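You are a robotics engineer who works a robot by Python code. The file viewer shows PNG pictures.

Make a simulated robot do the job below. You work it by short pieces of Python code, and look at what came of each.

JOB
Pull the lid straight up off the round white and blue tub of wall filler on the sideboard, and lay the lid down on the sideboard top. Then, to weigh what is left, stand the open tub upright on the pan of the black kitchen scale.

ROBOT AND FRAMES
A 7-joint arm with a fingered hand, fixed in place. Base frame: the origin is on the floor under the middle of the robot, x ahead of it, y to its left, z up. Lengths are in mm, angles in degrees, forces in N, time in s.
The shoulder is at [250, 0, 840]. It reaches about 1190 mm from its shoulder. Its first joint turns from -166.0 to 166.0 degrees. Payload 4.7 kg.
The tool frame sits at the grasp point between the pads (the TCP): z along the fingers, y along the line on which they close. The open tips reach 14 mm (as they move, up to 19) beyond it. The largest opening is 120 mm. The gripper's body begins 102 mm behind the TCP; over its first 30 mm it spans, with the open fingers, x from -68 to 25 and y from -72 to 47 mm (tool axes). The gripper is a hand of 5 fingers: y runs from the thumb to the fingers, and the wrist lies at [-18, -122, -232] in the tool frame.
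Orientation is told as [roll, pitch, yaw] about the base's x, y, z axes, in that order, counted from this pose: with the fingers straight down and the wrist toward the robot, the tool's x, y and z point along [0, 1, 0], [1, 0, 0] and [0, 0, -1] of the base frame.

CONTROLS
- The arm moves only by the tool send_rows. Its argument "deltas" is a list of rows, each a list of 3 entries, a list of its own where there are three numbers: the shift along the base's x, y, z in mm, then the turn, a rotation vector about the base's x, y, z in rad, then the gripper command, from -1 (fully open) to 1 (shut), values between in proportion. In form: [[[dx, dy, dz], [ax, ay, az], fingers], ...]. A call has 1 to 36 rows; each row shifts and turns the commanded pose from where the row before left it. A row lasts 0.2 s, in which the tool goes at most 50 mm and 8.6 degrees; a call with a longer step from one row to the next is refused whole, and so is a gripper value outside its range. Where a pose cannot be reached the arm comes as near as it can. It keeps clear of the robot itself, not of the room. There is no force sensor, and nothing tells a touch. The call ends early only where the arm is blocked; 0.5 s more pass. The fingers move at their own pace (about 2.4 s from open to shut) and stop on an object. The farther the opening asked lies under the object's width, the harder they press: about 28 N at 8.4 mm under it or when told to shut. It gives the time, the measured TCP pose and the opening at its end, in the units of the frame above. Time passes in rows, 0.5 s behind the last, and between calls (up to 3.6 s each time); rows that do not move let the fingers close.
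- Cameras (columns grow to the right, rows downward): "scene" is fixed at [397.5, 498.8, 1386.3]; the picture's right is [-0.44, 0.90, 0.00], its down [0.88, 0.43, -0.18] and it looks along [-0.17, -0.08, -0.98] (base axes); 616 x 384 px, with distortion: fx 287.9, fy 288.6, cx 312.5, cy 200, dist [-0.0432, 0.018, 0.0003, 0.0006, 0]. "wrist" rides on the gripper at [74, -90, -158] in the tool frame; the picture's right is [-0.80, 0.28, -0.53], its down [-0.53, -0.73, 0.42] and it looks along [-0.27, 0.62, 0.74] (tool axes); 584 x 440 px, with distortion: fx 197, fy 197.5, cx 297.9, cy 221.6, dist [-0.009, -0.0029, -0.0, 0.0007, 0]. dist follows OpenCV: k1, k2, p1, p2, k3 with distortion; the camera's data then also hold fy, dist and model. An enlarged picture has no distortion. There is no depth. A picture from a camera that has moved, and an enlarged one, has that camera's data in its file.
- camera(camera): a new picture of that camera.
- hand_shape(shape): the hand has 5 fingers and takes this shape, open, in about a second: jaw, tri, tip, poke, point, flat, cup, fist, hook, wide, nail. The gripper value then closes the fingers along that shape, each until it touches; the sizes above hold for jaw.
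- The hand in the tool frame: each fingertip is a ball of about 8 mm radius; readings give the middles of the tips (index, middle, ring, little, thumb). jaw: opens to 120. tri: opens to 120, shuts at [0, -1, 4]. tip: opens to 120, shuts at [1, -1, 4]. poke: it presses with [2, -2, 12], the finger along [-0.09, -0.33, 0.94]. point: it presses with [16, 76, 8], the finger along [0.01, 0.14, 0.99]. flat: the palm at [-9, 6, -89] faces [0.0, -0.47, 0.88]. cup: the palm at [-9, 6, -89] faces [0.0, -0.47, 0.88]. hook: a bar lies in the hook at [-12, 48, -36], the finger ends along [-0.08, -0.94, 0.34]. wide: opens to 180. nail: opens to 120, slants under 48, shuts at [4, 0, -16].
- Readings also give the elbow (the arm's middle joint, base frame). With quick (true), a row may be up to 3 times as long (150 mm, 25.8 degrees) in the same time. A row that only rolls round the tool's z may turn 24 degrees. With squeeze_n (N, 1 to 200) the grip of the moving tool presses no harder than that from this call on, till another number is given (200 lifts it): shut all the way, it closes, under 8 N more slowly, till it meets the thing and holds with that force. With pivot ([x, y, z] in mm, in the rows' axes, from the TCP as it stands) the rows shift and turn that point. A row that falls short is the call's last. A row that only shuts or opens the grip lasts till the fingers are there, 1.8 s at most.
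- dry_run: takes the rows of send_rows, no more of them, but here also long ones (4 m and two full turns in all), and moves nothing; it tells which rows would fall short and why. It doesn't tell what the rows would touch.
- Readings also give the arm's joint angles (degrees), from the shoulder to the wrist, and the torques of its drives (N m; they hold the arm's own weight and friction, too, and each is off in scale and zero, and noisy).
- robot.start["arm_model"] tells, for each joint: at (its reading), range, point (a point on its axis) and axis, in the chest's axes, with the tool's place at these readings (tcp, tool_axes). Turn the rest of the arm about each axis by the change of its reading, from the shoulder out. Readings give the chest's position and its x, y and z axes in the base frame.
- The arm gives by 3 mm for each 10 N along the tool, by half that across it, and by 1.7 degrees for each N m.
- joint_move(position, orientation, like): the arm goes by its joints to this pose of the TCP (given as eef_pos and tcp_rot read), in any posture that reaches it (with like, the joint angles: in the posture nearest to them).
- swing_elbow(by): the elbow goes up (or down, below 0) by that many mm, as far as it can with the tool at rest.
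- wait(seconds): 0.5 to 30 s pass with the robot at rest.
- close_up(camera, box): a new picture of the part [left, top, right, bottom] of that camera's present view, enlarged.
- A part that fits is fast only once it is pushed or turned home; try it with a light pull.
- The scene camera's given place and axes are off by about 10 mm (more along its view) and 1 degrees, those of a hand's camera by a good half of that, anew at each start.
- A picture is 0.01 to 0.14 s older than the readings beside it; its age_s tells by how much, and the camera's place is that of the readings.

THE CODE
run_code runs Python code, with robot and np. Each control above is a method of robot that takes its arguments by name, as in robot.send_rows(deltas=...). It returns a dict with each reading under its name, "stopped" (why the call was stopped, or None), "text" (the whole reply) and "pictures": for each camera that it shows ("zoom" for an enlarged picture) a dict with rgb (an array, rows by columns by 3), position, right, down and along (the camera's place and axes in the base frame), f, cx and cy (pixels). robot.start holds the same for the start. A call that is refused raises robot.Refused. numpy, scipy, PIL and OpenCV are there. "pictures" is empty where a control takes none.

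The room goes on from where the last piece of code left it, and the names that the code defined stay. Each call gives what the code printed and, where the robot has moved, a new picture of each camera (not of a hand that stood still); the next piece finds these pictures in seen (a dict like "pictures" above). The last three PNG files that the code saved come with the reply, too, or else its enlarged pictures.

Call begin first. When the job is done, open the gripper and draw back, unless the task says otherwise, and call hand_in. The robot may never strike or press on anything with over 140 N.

Request:
begin()

```text
The code runs in /workdir/runs/start0.
time: 0.0
eef_pos: [431.5, 365.3, 1071.6]
tcp_rot: [-0.1, 0.0, 0.0]
gripper_width: 119.5
shape: jaw
fingertips: [[7.5, 67.6, 4.2], [-12.4, 68.0, 4.7], [-33.5, 69.1, -0.1], [-51.1, 67.0, -22.0], [0.0, -68.3, 2.8]]
joint angles: [-80.4, -20.1, 10.5, 106.9, -37.3, 78.4, 86.8]
joint torques: [-0.33, -7.96, -17.25, -14.95, -1.47, -0.04, -0.16]
elbow: [237.4, -81.2, 1315.6]
chest position: [250.0, 0.3, 840.2]
chest axes: [[1.0, 0.0, -0.0001], [0.0, 1.0, -0.0001], [0.0001, 0.0001, 1.0]]
at 0 s; pictures: scene, wrist
```

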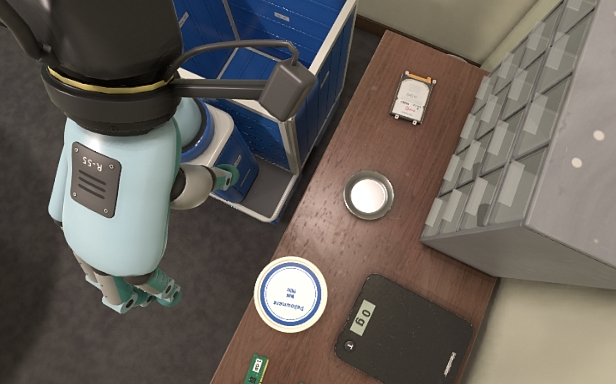

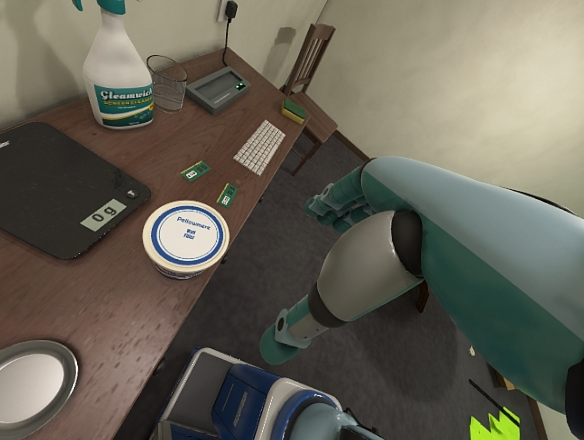

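```python
import json
print(robot.start.keys())
for k,v in robot.start.items():
    if k not in('pictures','text'): print(k, v)
for c,p in robot.start['pictures'].items():
    print(c,{k:(v if k!='rgb' else v.shape) for k,v in p.items()})
a=robot.close_up(camera='scene',box=[230,230,360,350])
b=robot.close_up(camera='wrist',box=[120,180,260,300])
```

```text
dict_keys(['stopped', 'text', 'time', 'eef_pos', 'tcp_rot', 'gripper_width', 'shape', 'fingertips', 'joint angles', 'joint torques', 'elbow', 'chest position', 'chest axes', 'pictures', 'arm_model'])
stopped None
time 0.0
eef_pos [431.5, 365.3, 1071.6]
tcp_rot [-0.1, 0.0, 0.0]
gripper_width 119.5
shape jaw
fingertips [[7.5, 67.6, 4.2], [-12.4, 68.0, 4.7], [-33.5, 69.1, -0.1], [-51.1, 67.0, -22.0], [0.0, -68.3, 2.8]]
joint angles [-80.4, -20.1, 10.5, 106.9, -37.3, 78.4, 86.8]
joint torques [-0.33, -7.96, -17.25, -14.95, -1.47, -0.04, -0.16]
elbow [237.4, -81.2, 1315.6]
chest position [250.0, 0.3, 840.2]
chest axes [[1.0, 0.0, -0.0001], [0.0, 1.0, -0.0001], [0.0001, 0.0001, 1.0]]
arm_model {'at': [-80.42, -20.1, 10.5, 106.93, -37.31, 78.39, 86.78], 'range': [[-164.0, 164.0], [-84.0, 118.0], [-26.0, 95.0], [2.0, 147.0], [-164.0, 164.0], [-115.0, 115.0], [-172.0, 172.0]], 'point': [[-0.1, 0.0, -159.9], [-0.1, 0.0, 0.1], [-14.0, -82.7, 229.0], [-13.8, -81.4, 476.5], [9.9, 59.2, 501.0], [58.5, 346.8, 463.6], [100.6, 346.8, 407.7]], 'axis': [[0.0001, 0.0001, -1.0], [-0.986, 0.1665, -0.0001], [-0.986, 0.1665, -0.0001], [-0.986, 0.1665, -0.0001], [0.1651, 0.978, -0.1275], [-0.7971, 0.0562, -0.6013], [0.6022, 0.0, -0.7983]], 'slides': [False, False, False, False, False, False, False], 'tcp': [181.0, 364.7, 231.3], 'tool_axes': [[0.0, 1.0, 0.0], [1.0, 0.0, 0.0005], [0.0005, 0.0, -1.0]]}
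scene {'position': array([ 397.5,  498.8, 1386.3]), 'right': array([-0.4364,  0.8997,  0.    ]), 'down': array([ 0.8844,  0.429 , -0.1841]), 'along': array([-0.1656, -0.0803, -0.9829]), 'f': 287.9, 'cx': 312.5, 'cy': 200.0, 'fy': 288.6, 'dist': array([-0.0432,  0.018 ,  0.0003,  0.0006,  0.    ]), 'model': 'radial', 'age_s': 0.045, 'rgb': (384, 616, 3)}
wrist {'position': array([ 342.6,  438.6, 1228.7]), 'right': array([ 0.2802, -0.8033,  0.5257]), 'down': array([-0.7322, -0.5329, -0.4242]), 'along': array([ 0.6208, -0.266 , -0.7374]), 'f': 197.0, 'cx': 297.9, 'cy': 221.6, 'fy': 197.5, 'dist': array([-0.009 , -0.0029, -0.    ,  0.0007,  0.    ]), 'model': 'radial', 'age_s': 0.027, 'rgb': (440, 584, 3)}
at 0 s; pictures: 002_zoom.png, 003_zoom.png
```

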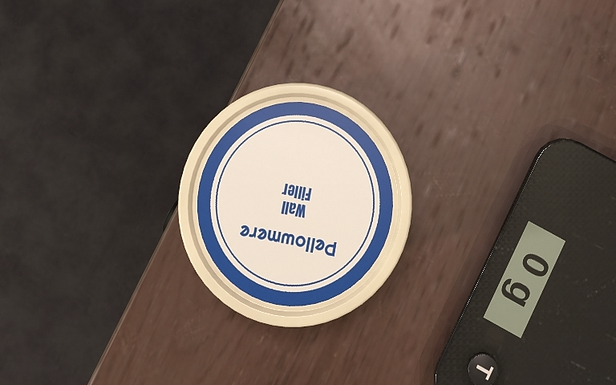

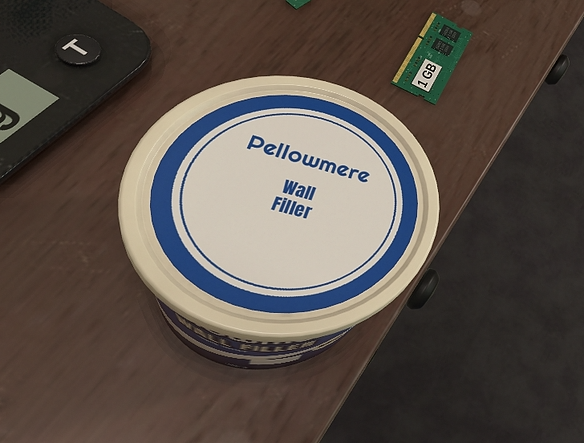

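```python
import cv2
from scipy.spatial.transform import Rotation as Rot
from PIL import Image
def ray(p,u,v):
    f=p['f'];fy=p.get('fy',f)
    K=np.array([[f,0,p['cx']],[0,fy,p['cy']],[0,0,1.]])
    d=np.array(p.get('dist',[0,0,0,0,0]),float) if p.get('dist') is not None else np.zeros(5)
    x,y=cv2.undistortPoints(np.array([[[u,v]]],float),K,d)[0,0]
    r=np.array(p['right'])*x+np.array(p['down'])*y+np.array(p['along'])
    return np.array(p['position'],float),r/np.linalg.norm(r)
def onz(p,u,v,z):
    o,r=ray(p,u,v); return o+r*(z-o[2])/r[2]
def proj(p,X):
    X=np.atleast_2d(X)-np.array(p['position'])
    c=np.stack([X@p['right'],X@p['down'],X@p['along']],1)
    f=p['f'];fy=p.get('fy',f)
    K=np.array([[f,0,p['cx']],[0,fy,p['cy']],[0,0,1.]])
    d=np.array(p.get('dist',[0,0,0,0,0]),float) if p.get('dist') is not None else np.zeros(5)
    return cv2.projectPoints(c,np.zeros(3),np.zeros(3),K,d)[0][:,0]
def tri(*obs):
    A=np.zeros((3,3));b=np.zeros(3);L=[]
    for p,u,v in obs:
        o,r=ray(p,u,v);M=np.eye(3)-np.outer(r,r);A+=M;b+=M@o;L.append((M,o))
    X=np.linalg.solve(A,b)
    return X.round(1),[round(np.linalg.norm(M@(X-o)),1) for M,o in L]
np.set_printoptions(suppress=True,precision=2,linewidth=150)
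S0=robot.start['pictures']['scene'];W0=robot.start['pictures']['wrist']
za=a['pictures']['zoom'];zb=b['pictures']['zoom']
print({k:v for k,v in za.items() if k!='rgb'})
print('lid text',tri((za,293,209),(zb,299,190)))
print('T',tri((za,484,371),(zb,76,46)))
print('lcd',tri((S0,363,318),(W0,103,215)))
print('dish',tri((S0,368,195),(W0,22,388)))
print('ram',tri((S0,258,368),(W0,227,195)))
Image.fromarray(S0['rgb']).resize((1848,1152),Image.LANCZOS).save('s.png')
Image.fromarray(W0['rgb']).resize((1752,1320),Image.LANCZOS).save('w.png')
```

```text
{'position': array([ 397.5,  498.8, 1386.3]), 'right': array([-0.44,  0.9 ,  0.  ]), 'down': array([ 0.88,  0.43, -0.18]), 'along': array([-0.17, -0.08, -0.98]), 'f': 910.8, 'cx': 364.4, 'cy': -94.9, 'age_s': 0.045}
lid text (array([477.9, 490. , 892.9]), [np.float64(6.0), np.float64(6.0)])
T (array([527.1, 635.1, 797.1]), [np.float64(6.0), np.float64(6.0)])
lcd (array([470.5, 642.4, 778.7]), [np.float64(4.3), np.float64(4.3)])
dish (array([225.8, 554.6, 743.9]), [np.float64(2.2), np.float64(2.2)])
ram (array([628.4, 491. , 821.8]), [np.float64(8.3), np.float64(8.3)])
at 0 s; pictures: s.png, w.png
```

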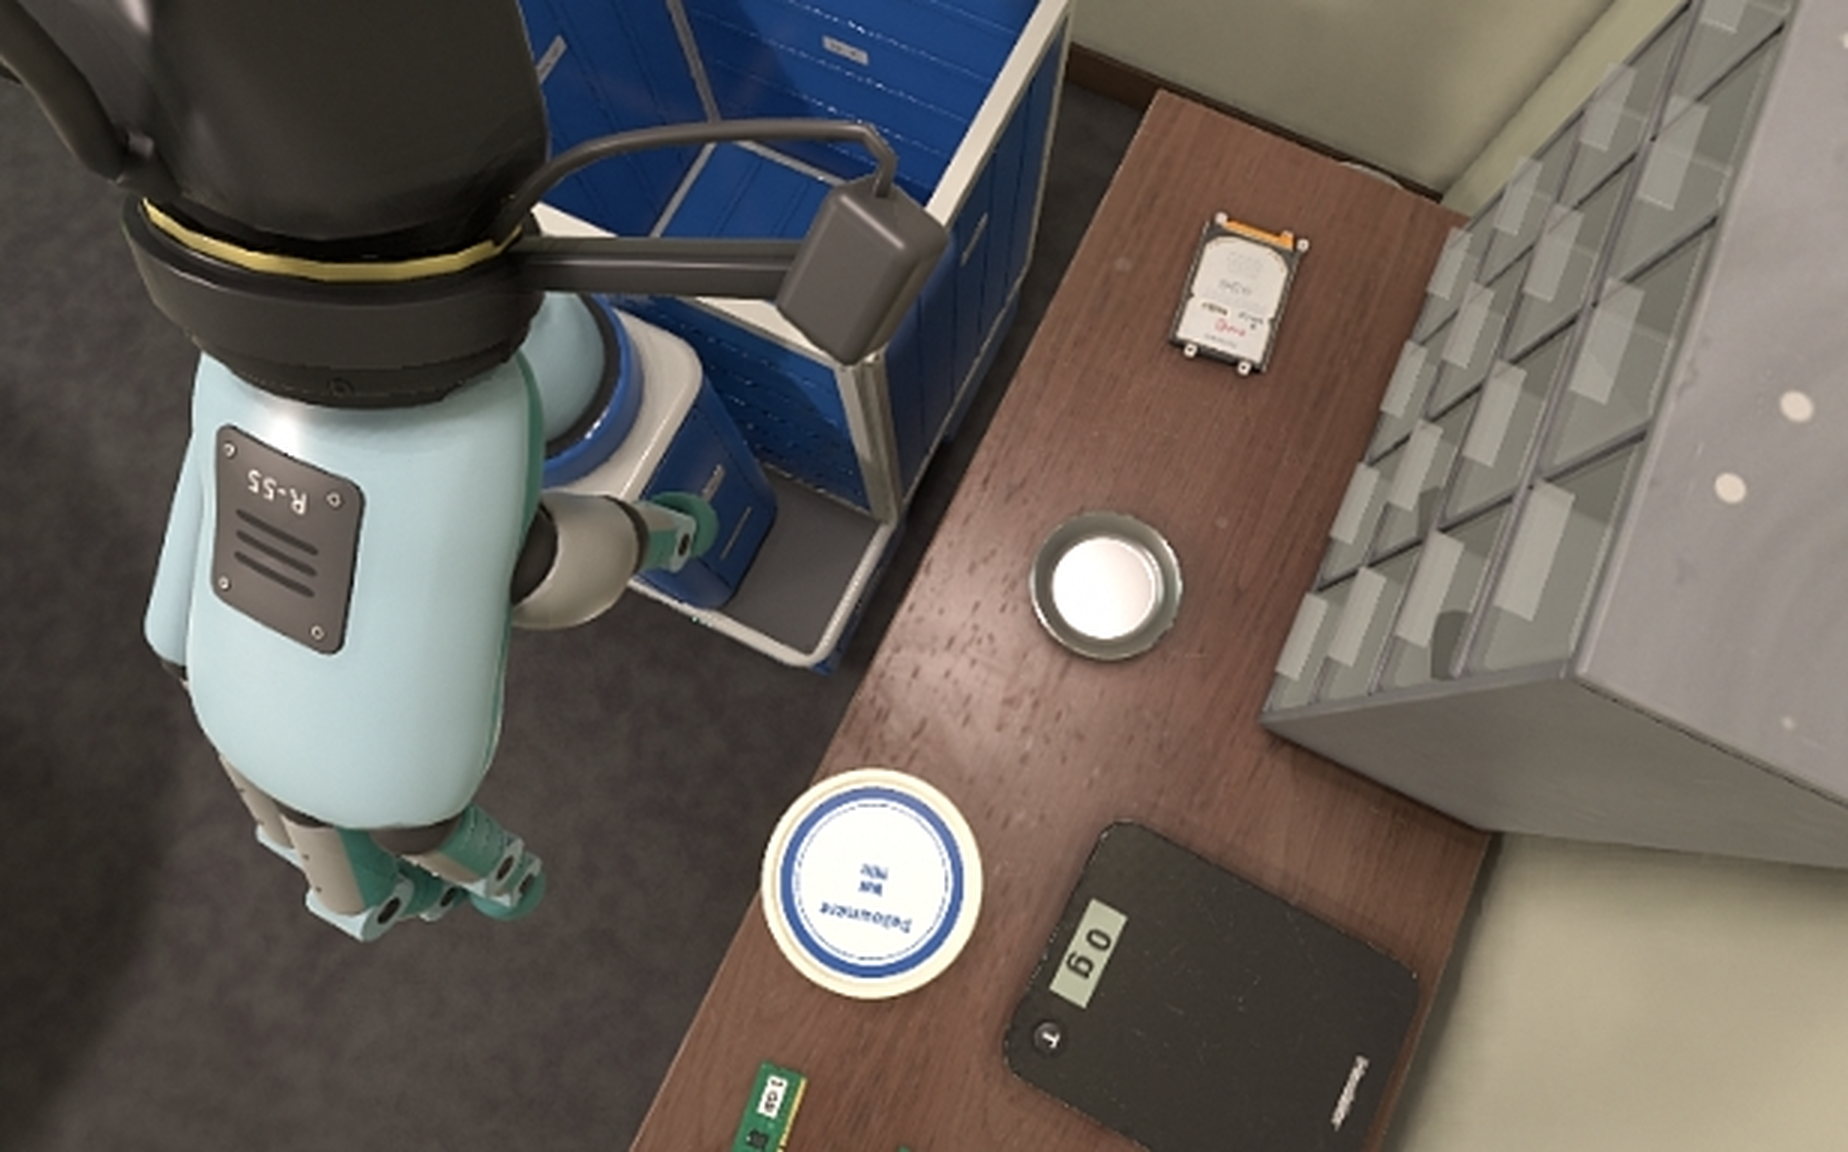

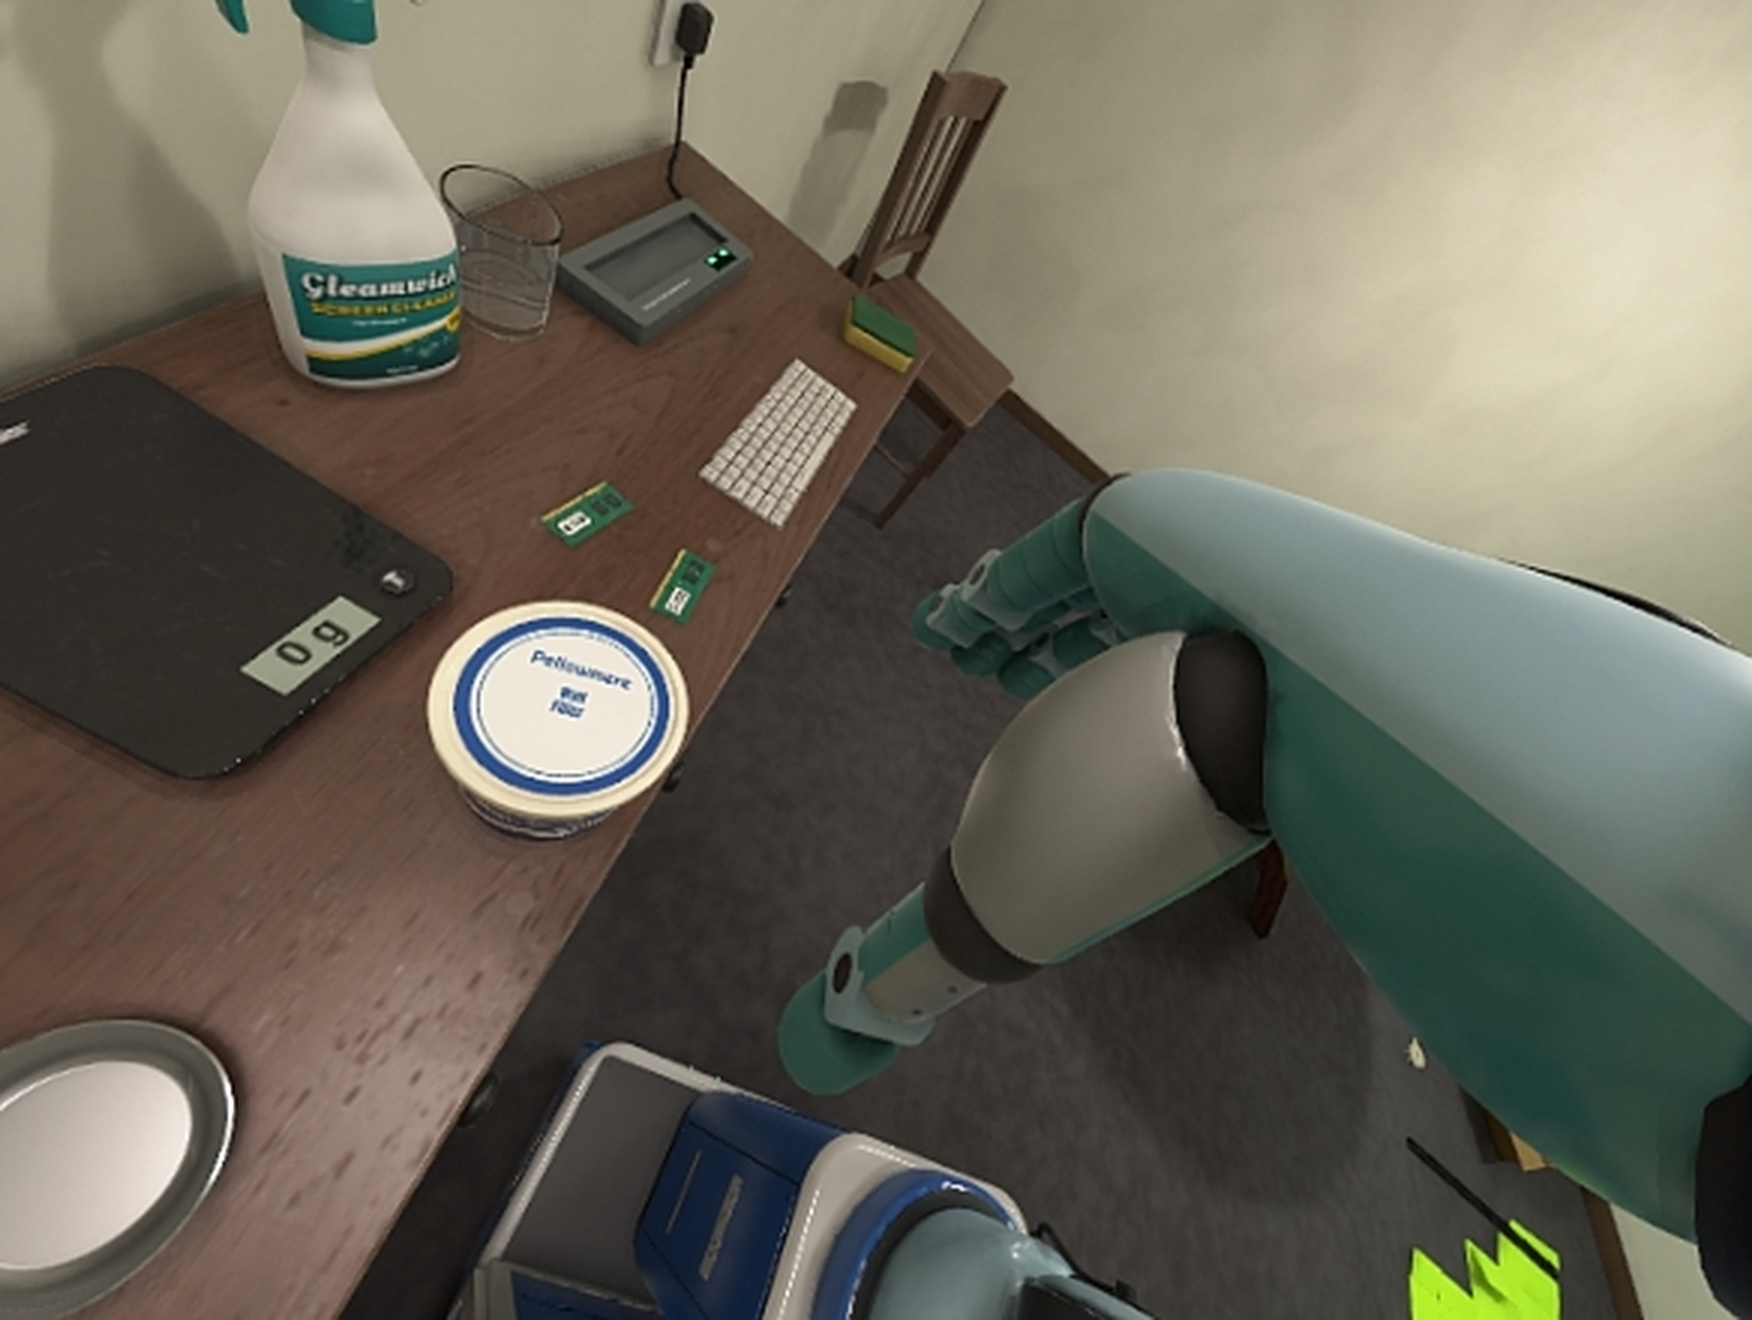

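```python
R0=np.array([[0,1,0],[1,0,0],[0,0,-1.]]).T
def Rof(rpy): return Rot.from_euler('xyz',rpy,degrees=True).as_matrix()@R0
def rpyof(R): return Rot.from_matrix(R@R0.T).as_euler('xyz',degrees=True)
cur={'p':np.array(robot.start['eef_pos'],float),'R':Rof([0,0,0]),'g':-1.0}
last=robot.start
def rows_to(p=None,rpy=None,g=None,step=30,ang=6,R=None,frm=None):
    frm=frm or cur
    p=frm['p'] if p is None else np.array(p,float)
    if R is None: R=frm['R'] if rpy is None else Rof(rpy)
    g=frm['g'] if g is None else g
    d=p-frm['p'];rv=Rot.from_matrix(R@frm['R'].T).as_rotvec()
    n=max(1,int(np.ceil(max(np.linalg.norm(d)/step,np.degrees(np.linalg.norm(rv))/ang))))
    return [[(d/n).tolist(),(rv/n).tolist(),float(g)] for i in range(n)],{'p':p,'R':R,'g':g}
def show(r):
    print('t',r['time'],'pos',r['eef_pos'],'rot',r['tcp_rot'],'w',r['gripper_width'],'stopped',r['stopped'],'\n  q',r['joint angles'],'tq',r['joint torques'],'elbow',r['elbow'])
def go(p=None,rpy=None,g=None,step=30,ang=6,R=None,quiet=False,**kw):
    global last
    rows,new=rows_to(p,rpy,g,step,ang,R)
    for i in range(0,len(rows),36):
        r=robot.send_rows(deltas=rows[i:i+36],**kw);last=r
        if r['stopped']:
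            print('STOPPED',r['text']);cur.update(p=np.array(r['eef_pos'],float),R=Rof(r['tcp_rot']),g=new['g']);return r
    cur.update(new)
    if not quiet: show(r)
    return r
def dry(p=None,rpy=None,R=None):
    rows,new=rows_to(p,rpy,None,45,8,R)
    r=robot.dry_run(deltas=rows);print(r['text']);return r
def pic(c='wrist'):
    return robot.camera(camera=c)['pictures'][c]
def zoom(c,box):
    return robot.close_up(camera=c,box=list(box))['pictures']['zoom']
def save(p,name,s=2):
    im=Image.fromarray(p['rgb']);im.resize((im.width*s,im.height*s),Image.LANCZOS).save(name)
views=[W0]
r=go([560,365,1071]);print(r['text']);print(r['pictures'].keys())
views.append(pic())
r=go([560,400,1000])
views.append(pic())
r=go([430,400,1000])
views.append(pic())
for i in (1,2,3): save(views[i],f'v{i}.png')
```

```text
t 1.6 pos [560.5, 364.0, 1069.5] rot [0.1, 0.1, 0.0] w 119.5 stopped None 
  q [-61.5, -15.3, 11.0, 102.5, -35.0, 66.6, 71.3] tq [-0.75, -12.03, -18.57, -15.35, -1.18, -0.6, -0.04] elbow [230.8, -35.4, 1319.7]
time: 1.6
eef_pos: [560.5, 364.0, 1069.5]
tcp_rot: [0.1, 0.1, 0.0]
gripper_width: 119.5
shape: jaw
fingertips: [[7.5, 67.6, 4.2], [-12.4, 68.0, 4.7], [-33.5, 69.1, -0.1], [-51.1, 67.0, -22.0], [0.0, -68.3, 2.8]]
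joint angles: [-61.5, -15.3, 11.0, 102.5, -35.0, 66.6, 71.3]
joint torques: [-0.75, -12.03, -18.57, -15.35, -1.18, -0.6, -0.04]
elbow: [230.8, -35.4, 1319.7]
joints allow a turn about the tool's z of: [90.0, -190.0]
chest position: [250.0, 0.3, 840.2]
chest axes: [[1.0, 0.0, -0.0001], [0.0, 1.0, -0.0001], [0.0001, 0.0001, 1.0]]
dict_keys([])
t 2.8 pos [559.0, 400.0, 1000.7] rot [-0.1, 0.1, 0.1] w 119.5 stopped None 
  q [-64.0, -12.8, 15.2, 104.7, -38.3, 60.9, 79.5] tq [0.33, -14.58, -20.48, -15.45, -1.24, -0.43, -0.21] elbow [248.8, 0.0, 1318.3]
t 4.4 pos [428.6, 399.9, 1001.0] rot [0.0, -0.2, 0.1] w 119.5 stopped None 
  q [-81.6, -17.8, 16.0, 108.8, -39.1, 71.5, 94.0] tq [-0.22, -9.55, -19.3, -14.64, -1.34, 0.21, -0.17] elbow [245.0, -39.8, 1316.5]
at 4 s; pictures: scene, wrist, v1.png, v2.png, v3.png
```

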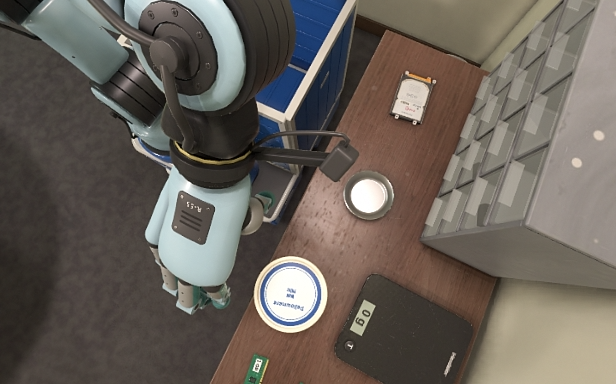

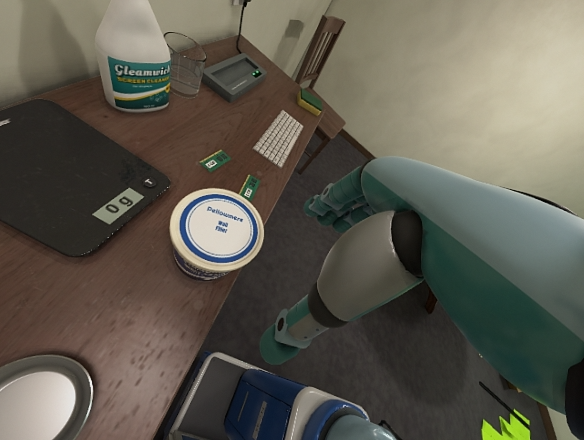

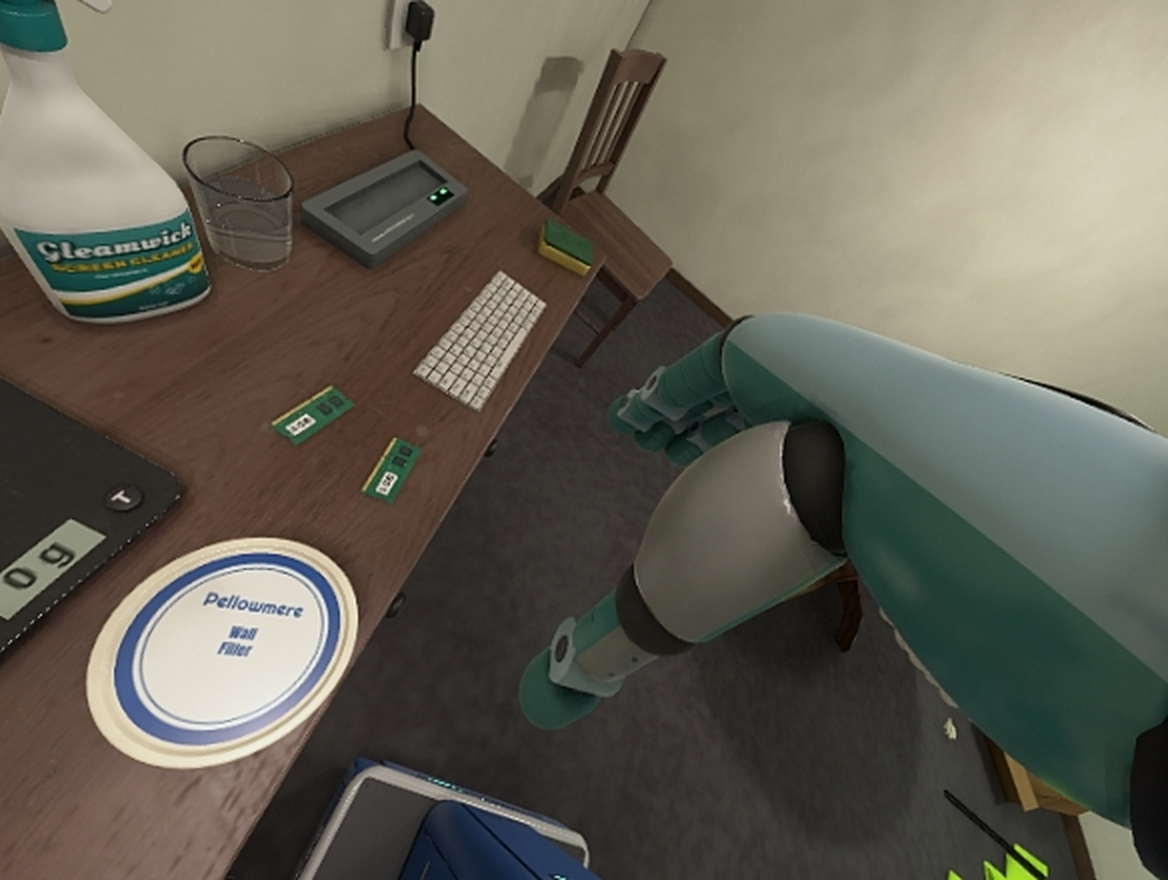

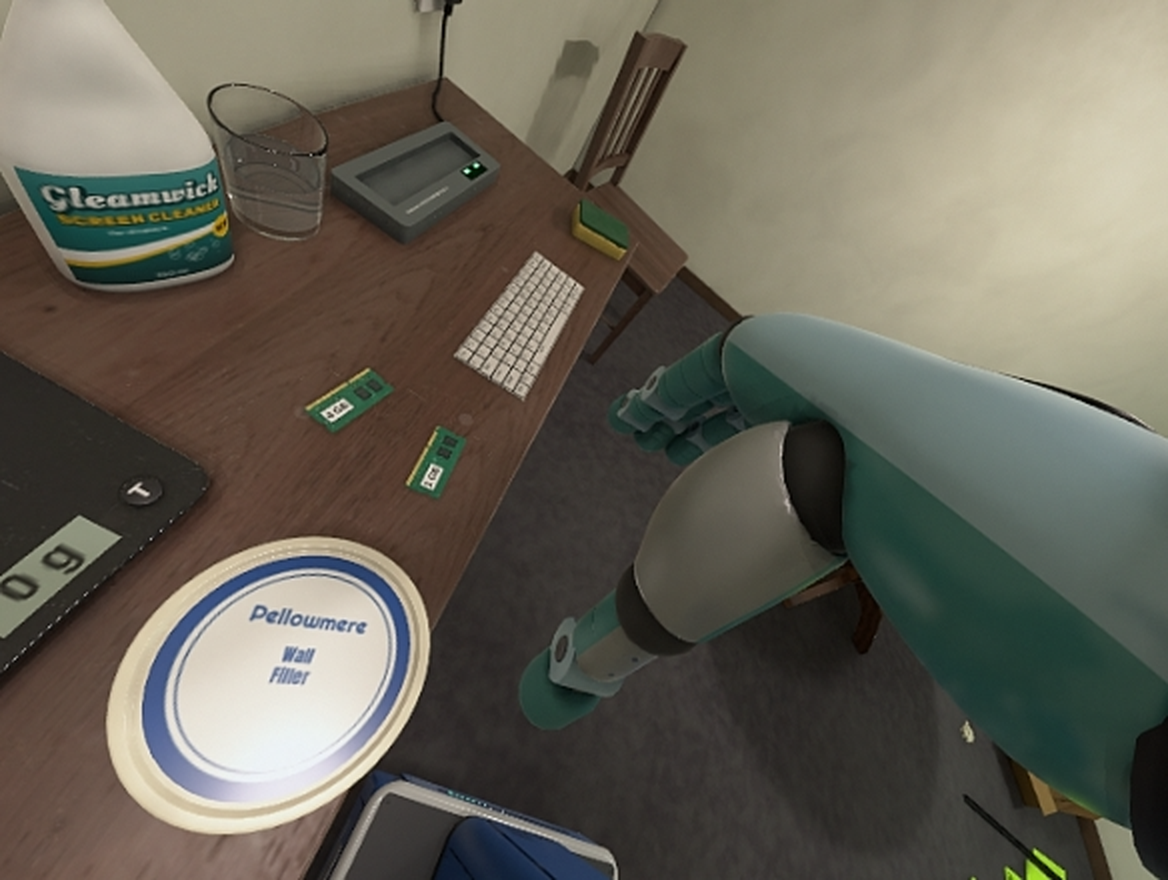

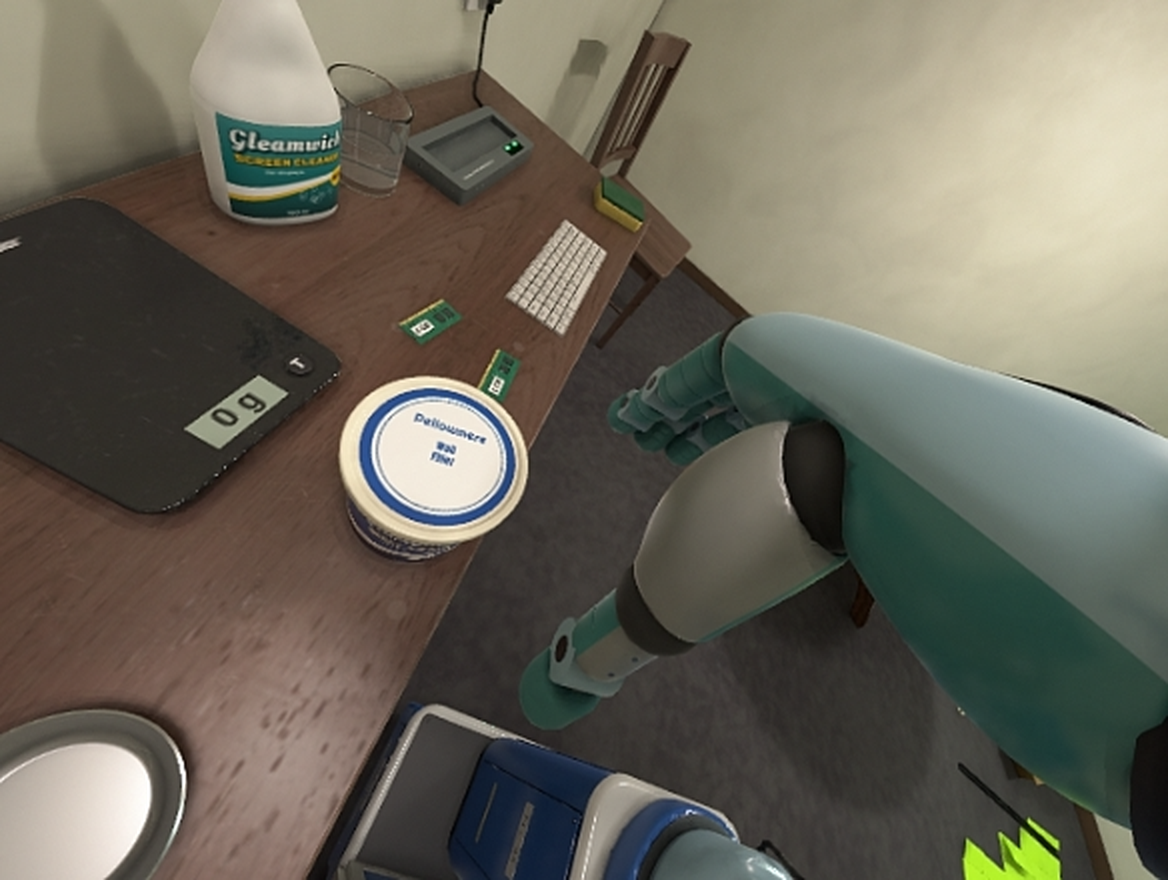

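```python
def s2(u,v,s=2): return ((u+.5)/s-.5,(v+.5)/s-.5)
V1,V2,V3=views[1:4]
print('Wall',tri((zb,299,190),(V1,*s2(243,633)),(V2,*s2(298,655)),(V3,*s2(446,448))))
print('T',tri((zb,76,46),(V1,*s2(123,497)),(V2,*s2(140,491)),(V3,*s2(298,365))))
print('ram',tri((zb,427,75),(V1,*s2(386,483)),(V2,*s2(432,476)),(V3,*s2(496,385))))
print('ram2',tri((W0,*s2(574,523,3)),(V1,*s2(300,426)),(V2,*s2(337,410)),(V3,*s2(422,327))))
print('corner',tri((W0,*s2(686,141,3)),(V1,*s2(420,103)),(V2,*s2(446,77)),(V3,*s2(479,70))))
print('lcd',tri((W0,*s2(339,597,3)),(V1,*s2(72,519)),(V2,*s2(80,516)),(V3,*s2(259,375))))
```

```text
Wall (array([471.8, 483.2, 913.8]), [np.float64(1.3), np.float64(0.3), np.float64(1.2), np.float64(0.3)])
T (array([517.7, 618.3, 824.8]), [np.float64(1.2), np.float64(0.9), np.float64(1.3), np.float64(0.9)])
ram (array([626.1, 481.3, 808.5]), [np.float64(1.7), np.float64(0.4), np.float64(1.5), np.float64(0.5)])
ram2 (array([633.2, 574.7, 812.9]), [np.float64(0.6), np.float64(1.2), np.float64(0.8), np.float64(1.1)])
corner (array([1283.4,  841.3,  790.4]), [np.float64(3.7), np.float64(0.9), np.float64(1.5), np.float64(1.4)])
lcd (array([493.1, 630.3, 822.8]), [np.float64(0.3), np.float64(1.2), np.float64(0.8), np.float64(0.9)])
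at 4 s; pictures: none, as the robot has not moved
```

```python
dry([450,300,1000],[0,0,45])
r=go([450,300,1000],[0,0,45]);views.append(pic())
dry([450,300,860],[0,0,45])
r=go([450,300,860],[0,0,45]);views.append(pic())
u,v=proj(views[-1],[472,483,870])[0];print(u,v)
z5=zoom('wrist',[max(0,u-80),v-60,max(0,u-80)+160,v+60])
```

```text
every row is in reach
fingertips at the last pose, as now bent (base frame): [[493.0, 352.0, 996.0], [507.0, 338.0, 995.0], [522.0, 325.0, 1000.0], [533.0, 310.0, 1022.0], [401.0, 250.0, 997.0]]
t 6.6 pos [449.2, 300.0, 998.9] rot [-0.2, 0.2, 45.2] w 119.5 stopped None 
  q [-57.9, -34.8, 12.2, 124.8, -11.6, 42.4, 18.9] tq [-0.28, 0.03, -14.66, -16.29, -0.03, -1.43, -0.17] elbow [147.8, -161.9, 1283.4]
every row is in reach
fingertips at the last pose, as now bent (base frame): [[493.0, 352.0, 856.0], [507.0, 338.0, 855.0], [522.0, 325.0, 860.0], [533.0, 311.0, 882.0], [401.0, 251.0, 857.0]]
t 8.2 pos [448.5, 300.2, 857.2] rot [-0.2, 0.4, 44.9] w 119.5 stopped None 
  q [-58.4, -35.2, 23.1, 134.4, -21.0, 23.2, 30.1] tq [-0.99, -1.49, -15.73, -14.96, -0.12, -1.46, -0.25] elbow [170.3, -123.3, 1284.6]
264.87031258249544 114.49892428341802
at 8 s; pictures: scene, wrist, 017_zoom.png
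```

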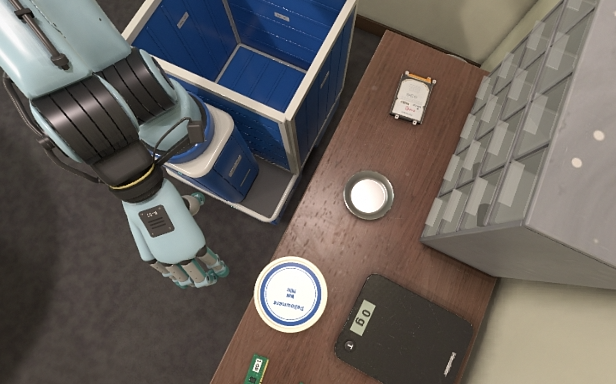

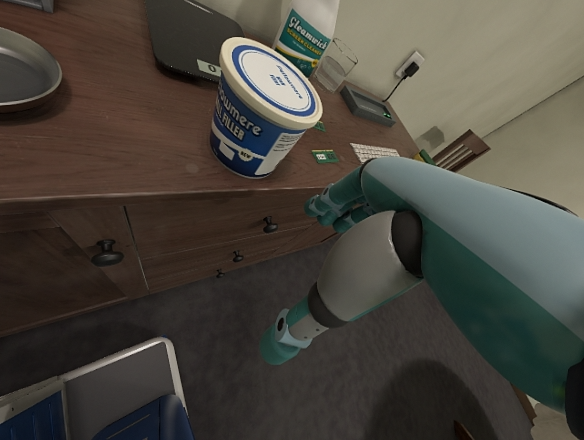

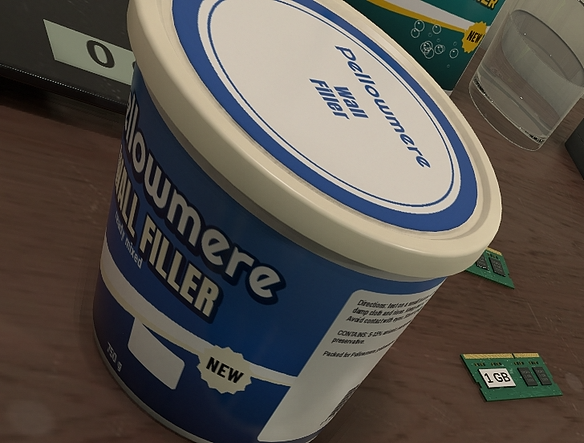

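```python
z5b=zoom('wrist',[170,25,370,190])
r=go([450,300,1000],[0,0,45],quiet=True)
r=go([480,400,1020],[0,0,90]);views.append(pic())
r=go([480,420,1020],[0,0,30]);views.append(pic())
r=go([480,440,1020],[0,0,-35]);views.append(pic())
for i in (6,7,8): save(views[i],f'v{i}.png')
```

```text
t 11.9 pos [478.3, 400.1, 1020.0] rot [-0.2, 0.1, 90.1] w 119.5 stopped None 
  q [-48.6, -19.3, 14.5, 108.9, 30.7, 50.9, -56.1] tq [0.24, -9.7, -18.36, -16.11, 1.26, -0.71, -0.2] elbow [210.2, -41.9, 1316.3]
t 14.6 pos [481.7, 418.1, 1017.8] rot [0.1, -0.3, 30.3] w 119.5 stopped None 
  q [-68.6, -20.0, 14.6, 109.7, -29.9, 48.8, 53.1] tq [-1.17, -9.19, -18.83, -16.27, -0.9, -0.87, -0.11] elbow [225.9, -58.4, 1317.7]
t 17.3 pos [479.0, 437.8, 1021.2] rot [0.2, -0.3, -35.0] w 119.5 stopped None 
  q [-76.6, -3.0, 14.7, 91.9, -34.3, 91.6, 115.4] tq [-0.24, -18.15, -22.08, -14.54, -1.29, 0.74, -0.21] elbow [268.8, 77.2, 1312.6]
at 17 s; pictures: scene, wrist, v6.png, v7.png, v8.png
```

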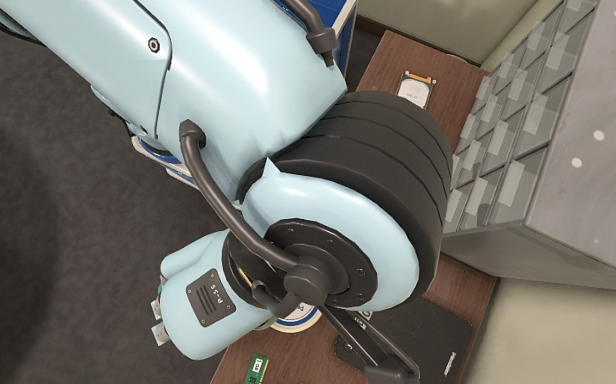

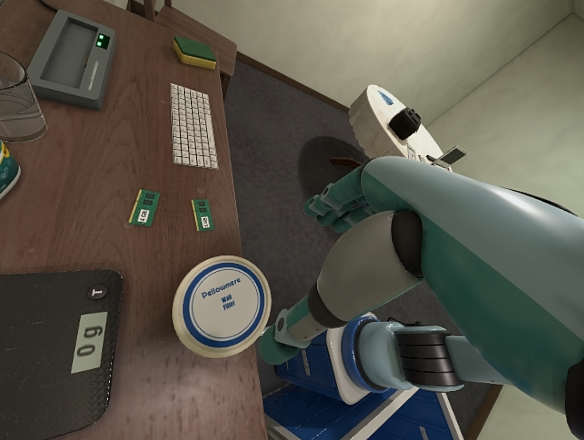

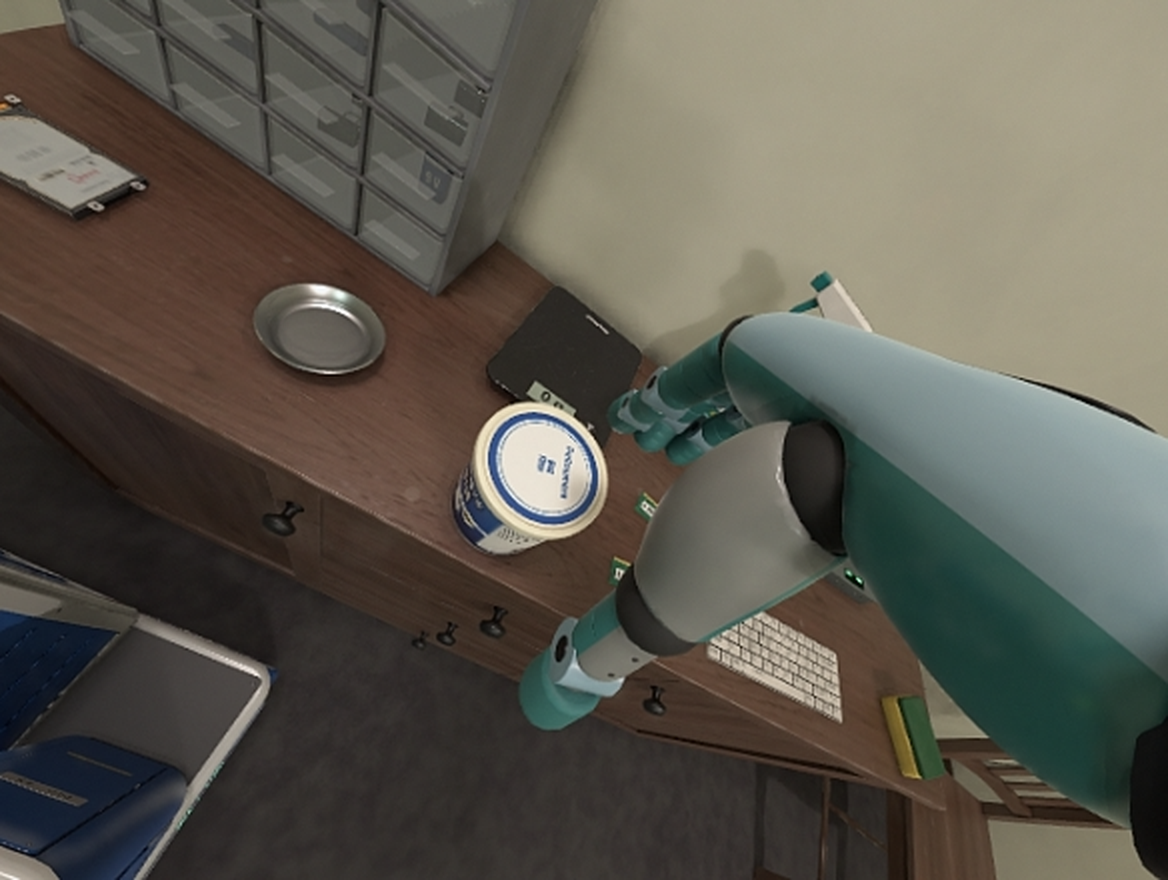

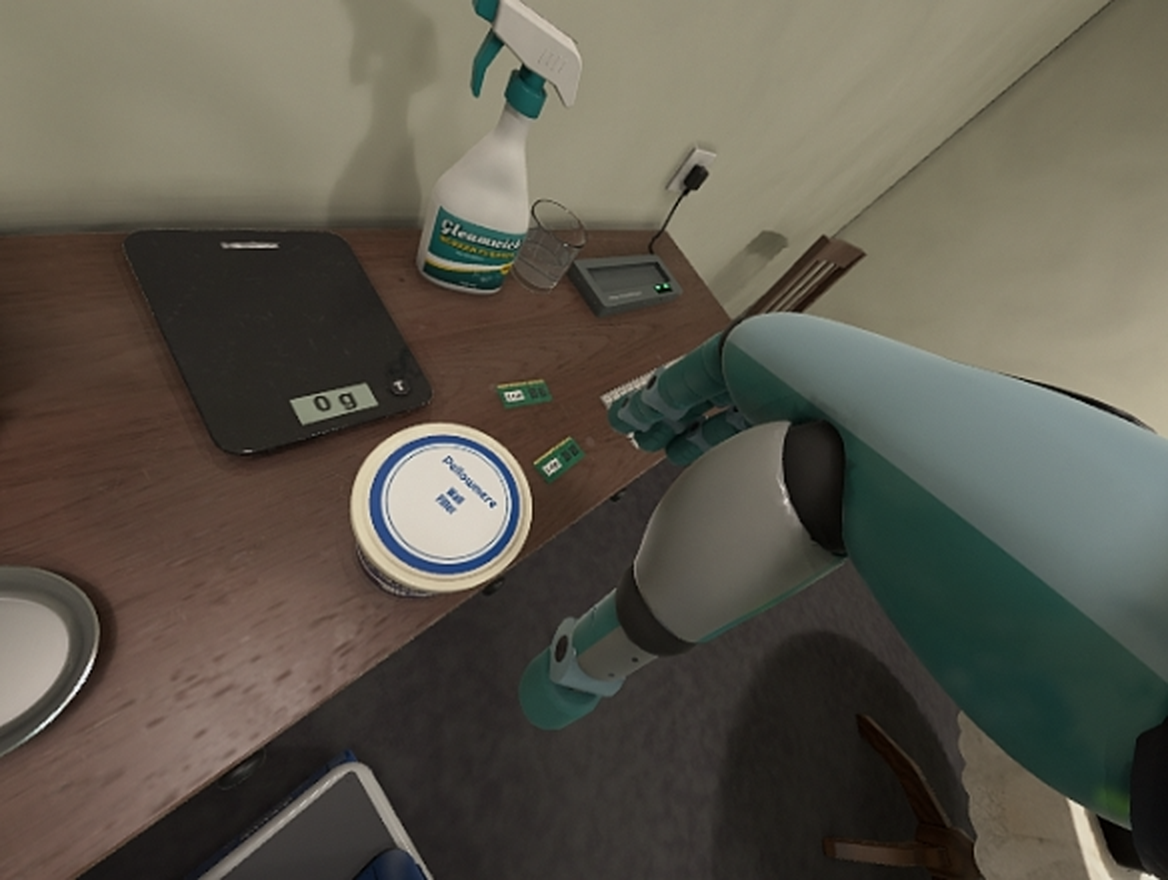

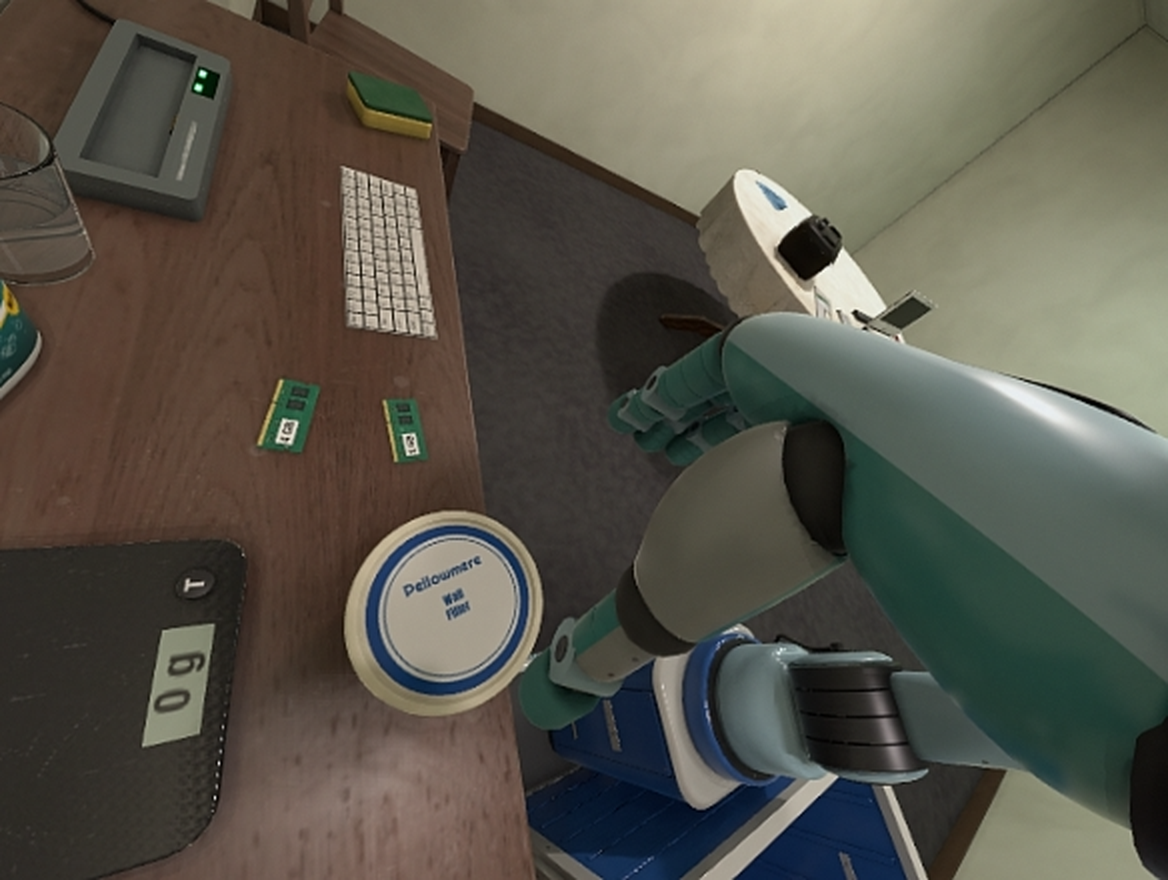

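```python
from scipy.ndimage import map_coordinates
from scipy.optimize import least_squares
def samp(img,uv):
    return np.stack([map_coordinates(img[...,c].astype(float),[uv[:,1],uv[:,0]],order=1,mode='nearest') for c in range(3)],1)
def rect(p,c,z,half=80,res=0.5):
    n=int(2*half/res);xs=c[0]-half+res*np.arange(n);ys=c[1]+half-res*np.arange(n)
    X,Y=np.meshgrid(xs,ys);P=np.stack([X.ravel(),Y.ravel(),np.full(X.size,z)],1)
    uv=proj(p,P).astype(np.float32).reshape(n,n,2)
    return cv2.remap(p['rgb'],uv[...,0],uv[...,1],cv2.INTER_CUBIC)
ims=[rect(v,(472,483),914) for v in views]+[rect(z5,(472,483),914),rect(za,(472,483),914),rect(zb,(472,483),914)]
Image.fromarray(np.vstack([np.hstack(ims[i*4:i*4+4]) for i in range(3)])).save('r.png')
ims=[rect(v,(570,570),812,120,0.75) for v in views]+[rect(z5,(570,570),812,120,.75),rect(S0,(570,570),812,120,.75),rect(zb,(570,570),812,120,.75)]
Image.fromarray(np.vstack([np.hstack(ims[i*4:i*4+4]) for i in range(3)])).save('r2.png')
save(z5b,'z5b.png')
```

```text
at 17 s; pictures: r.png, r2.png, z5b.png
```

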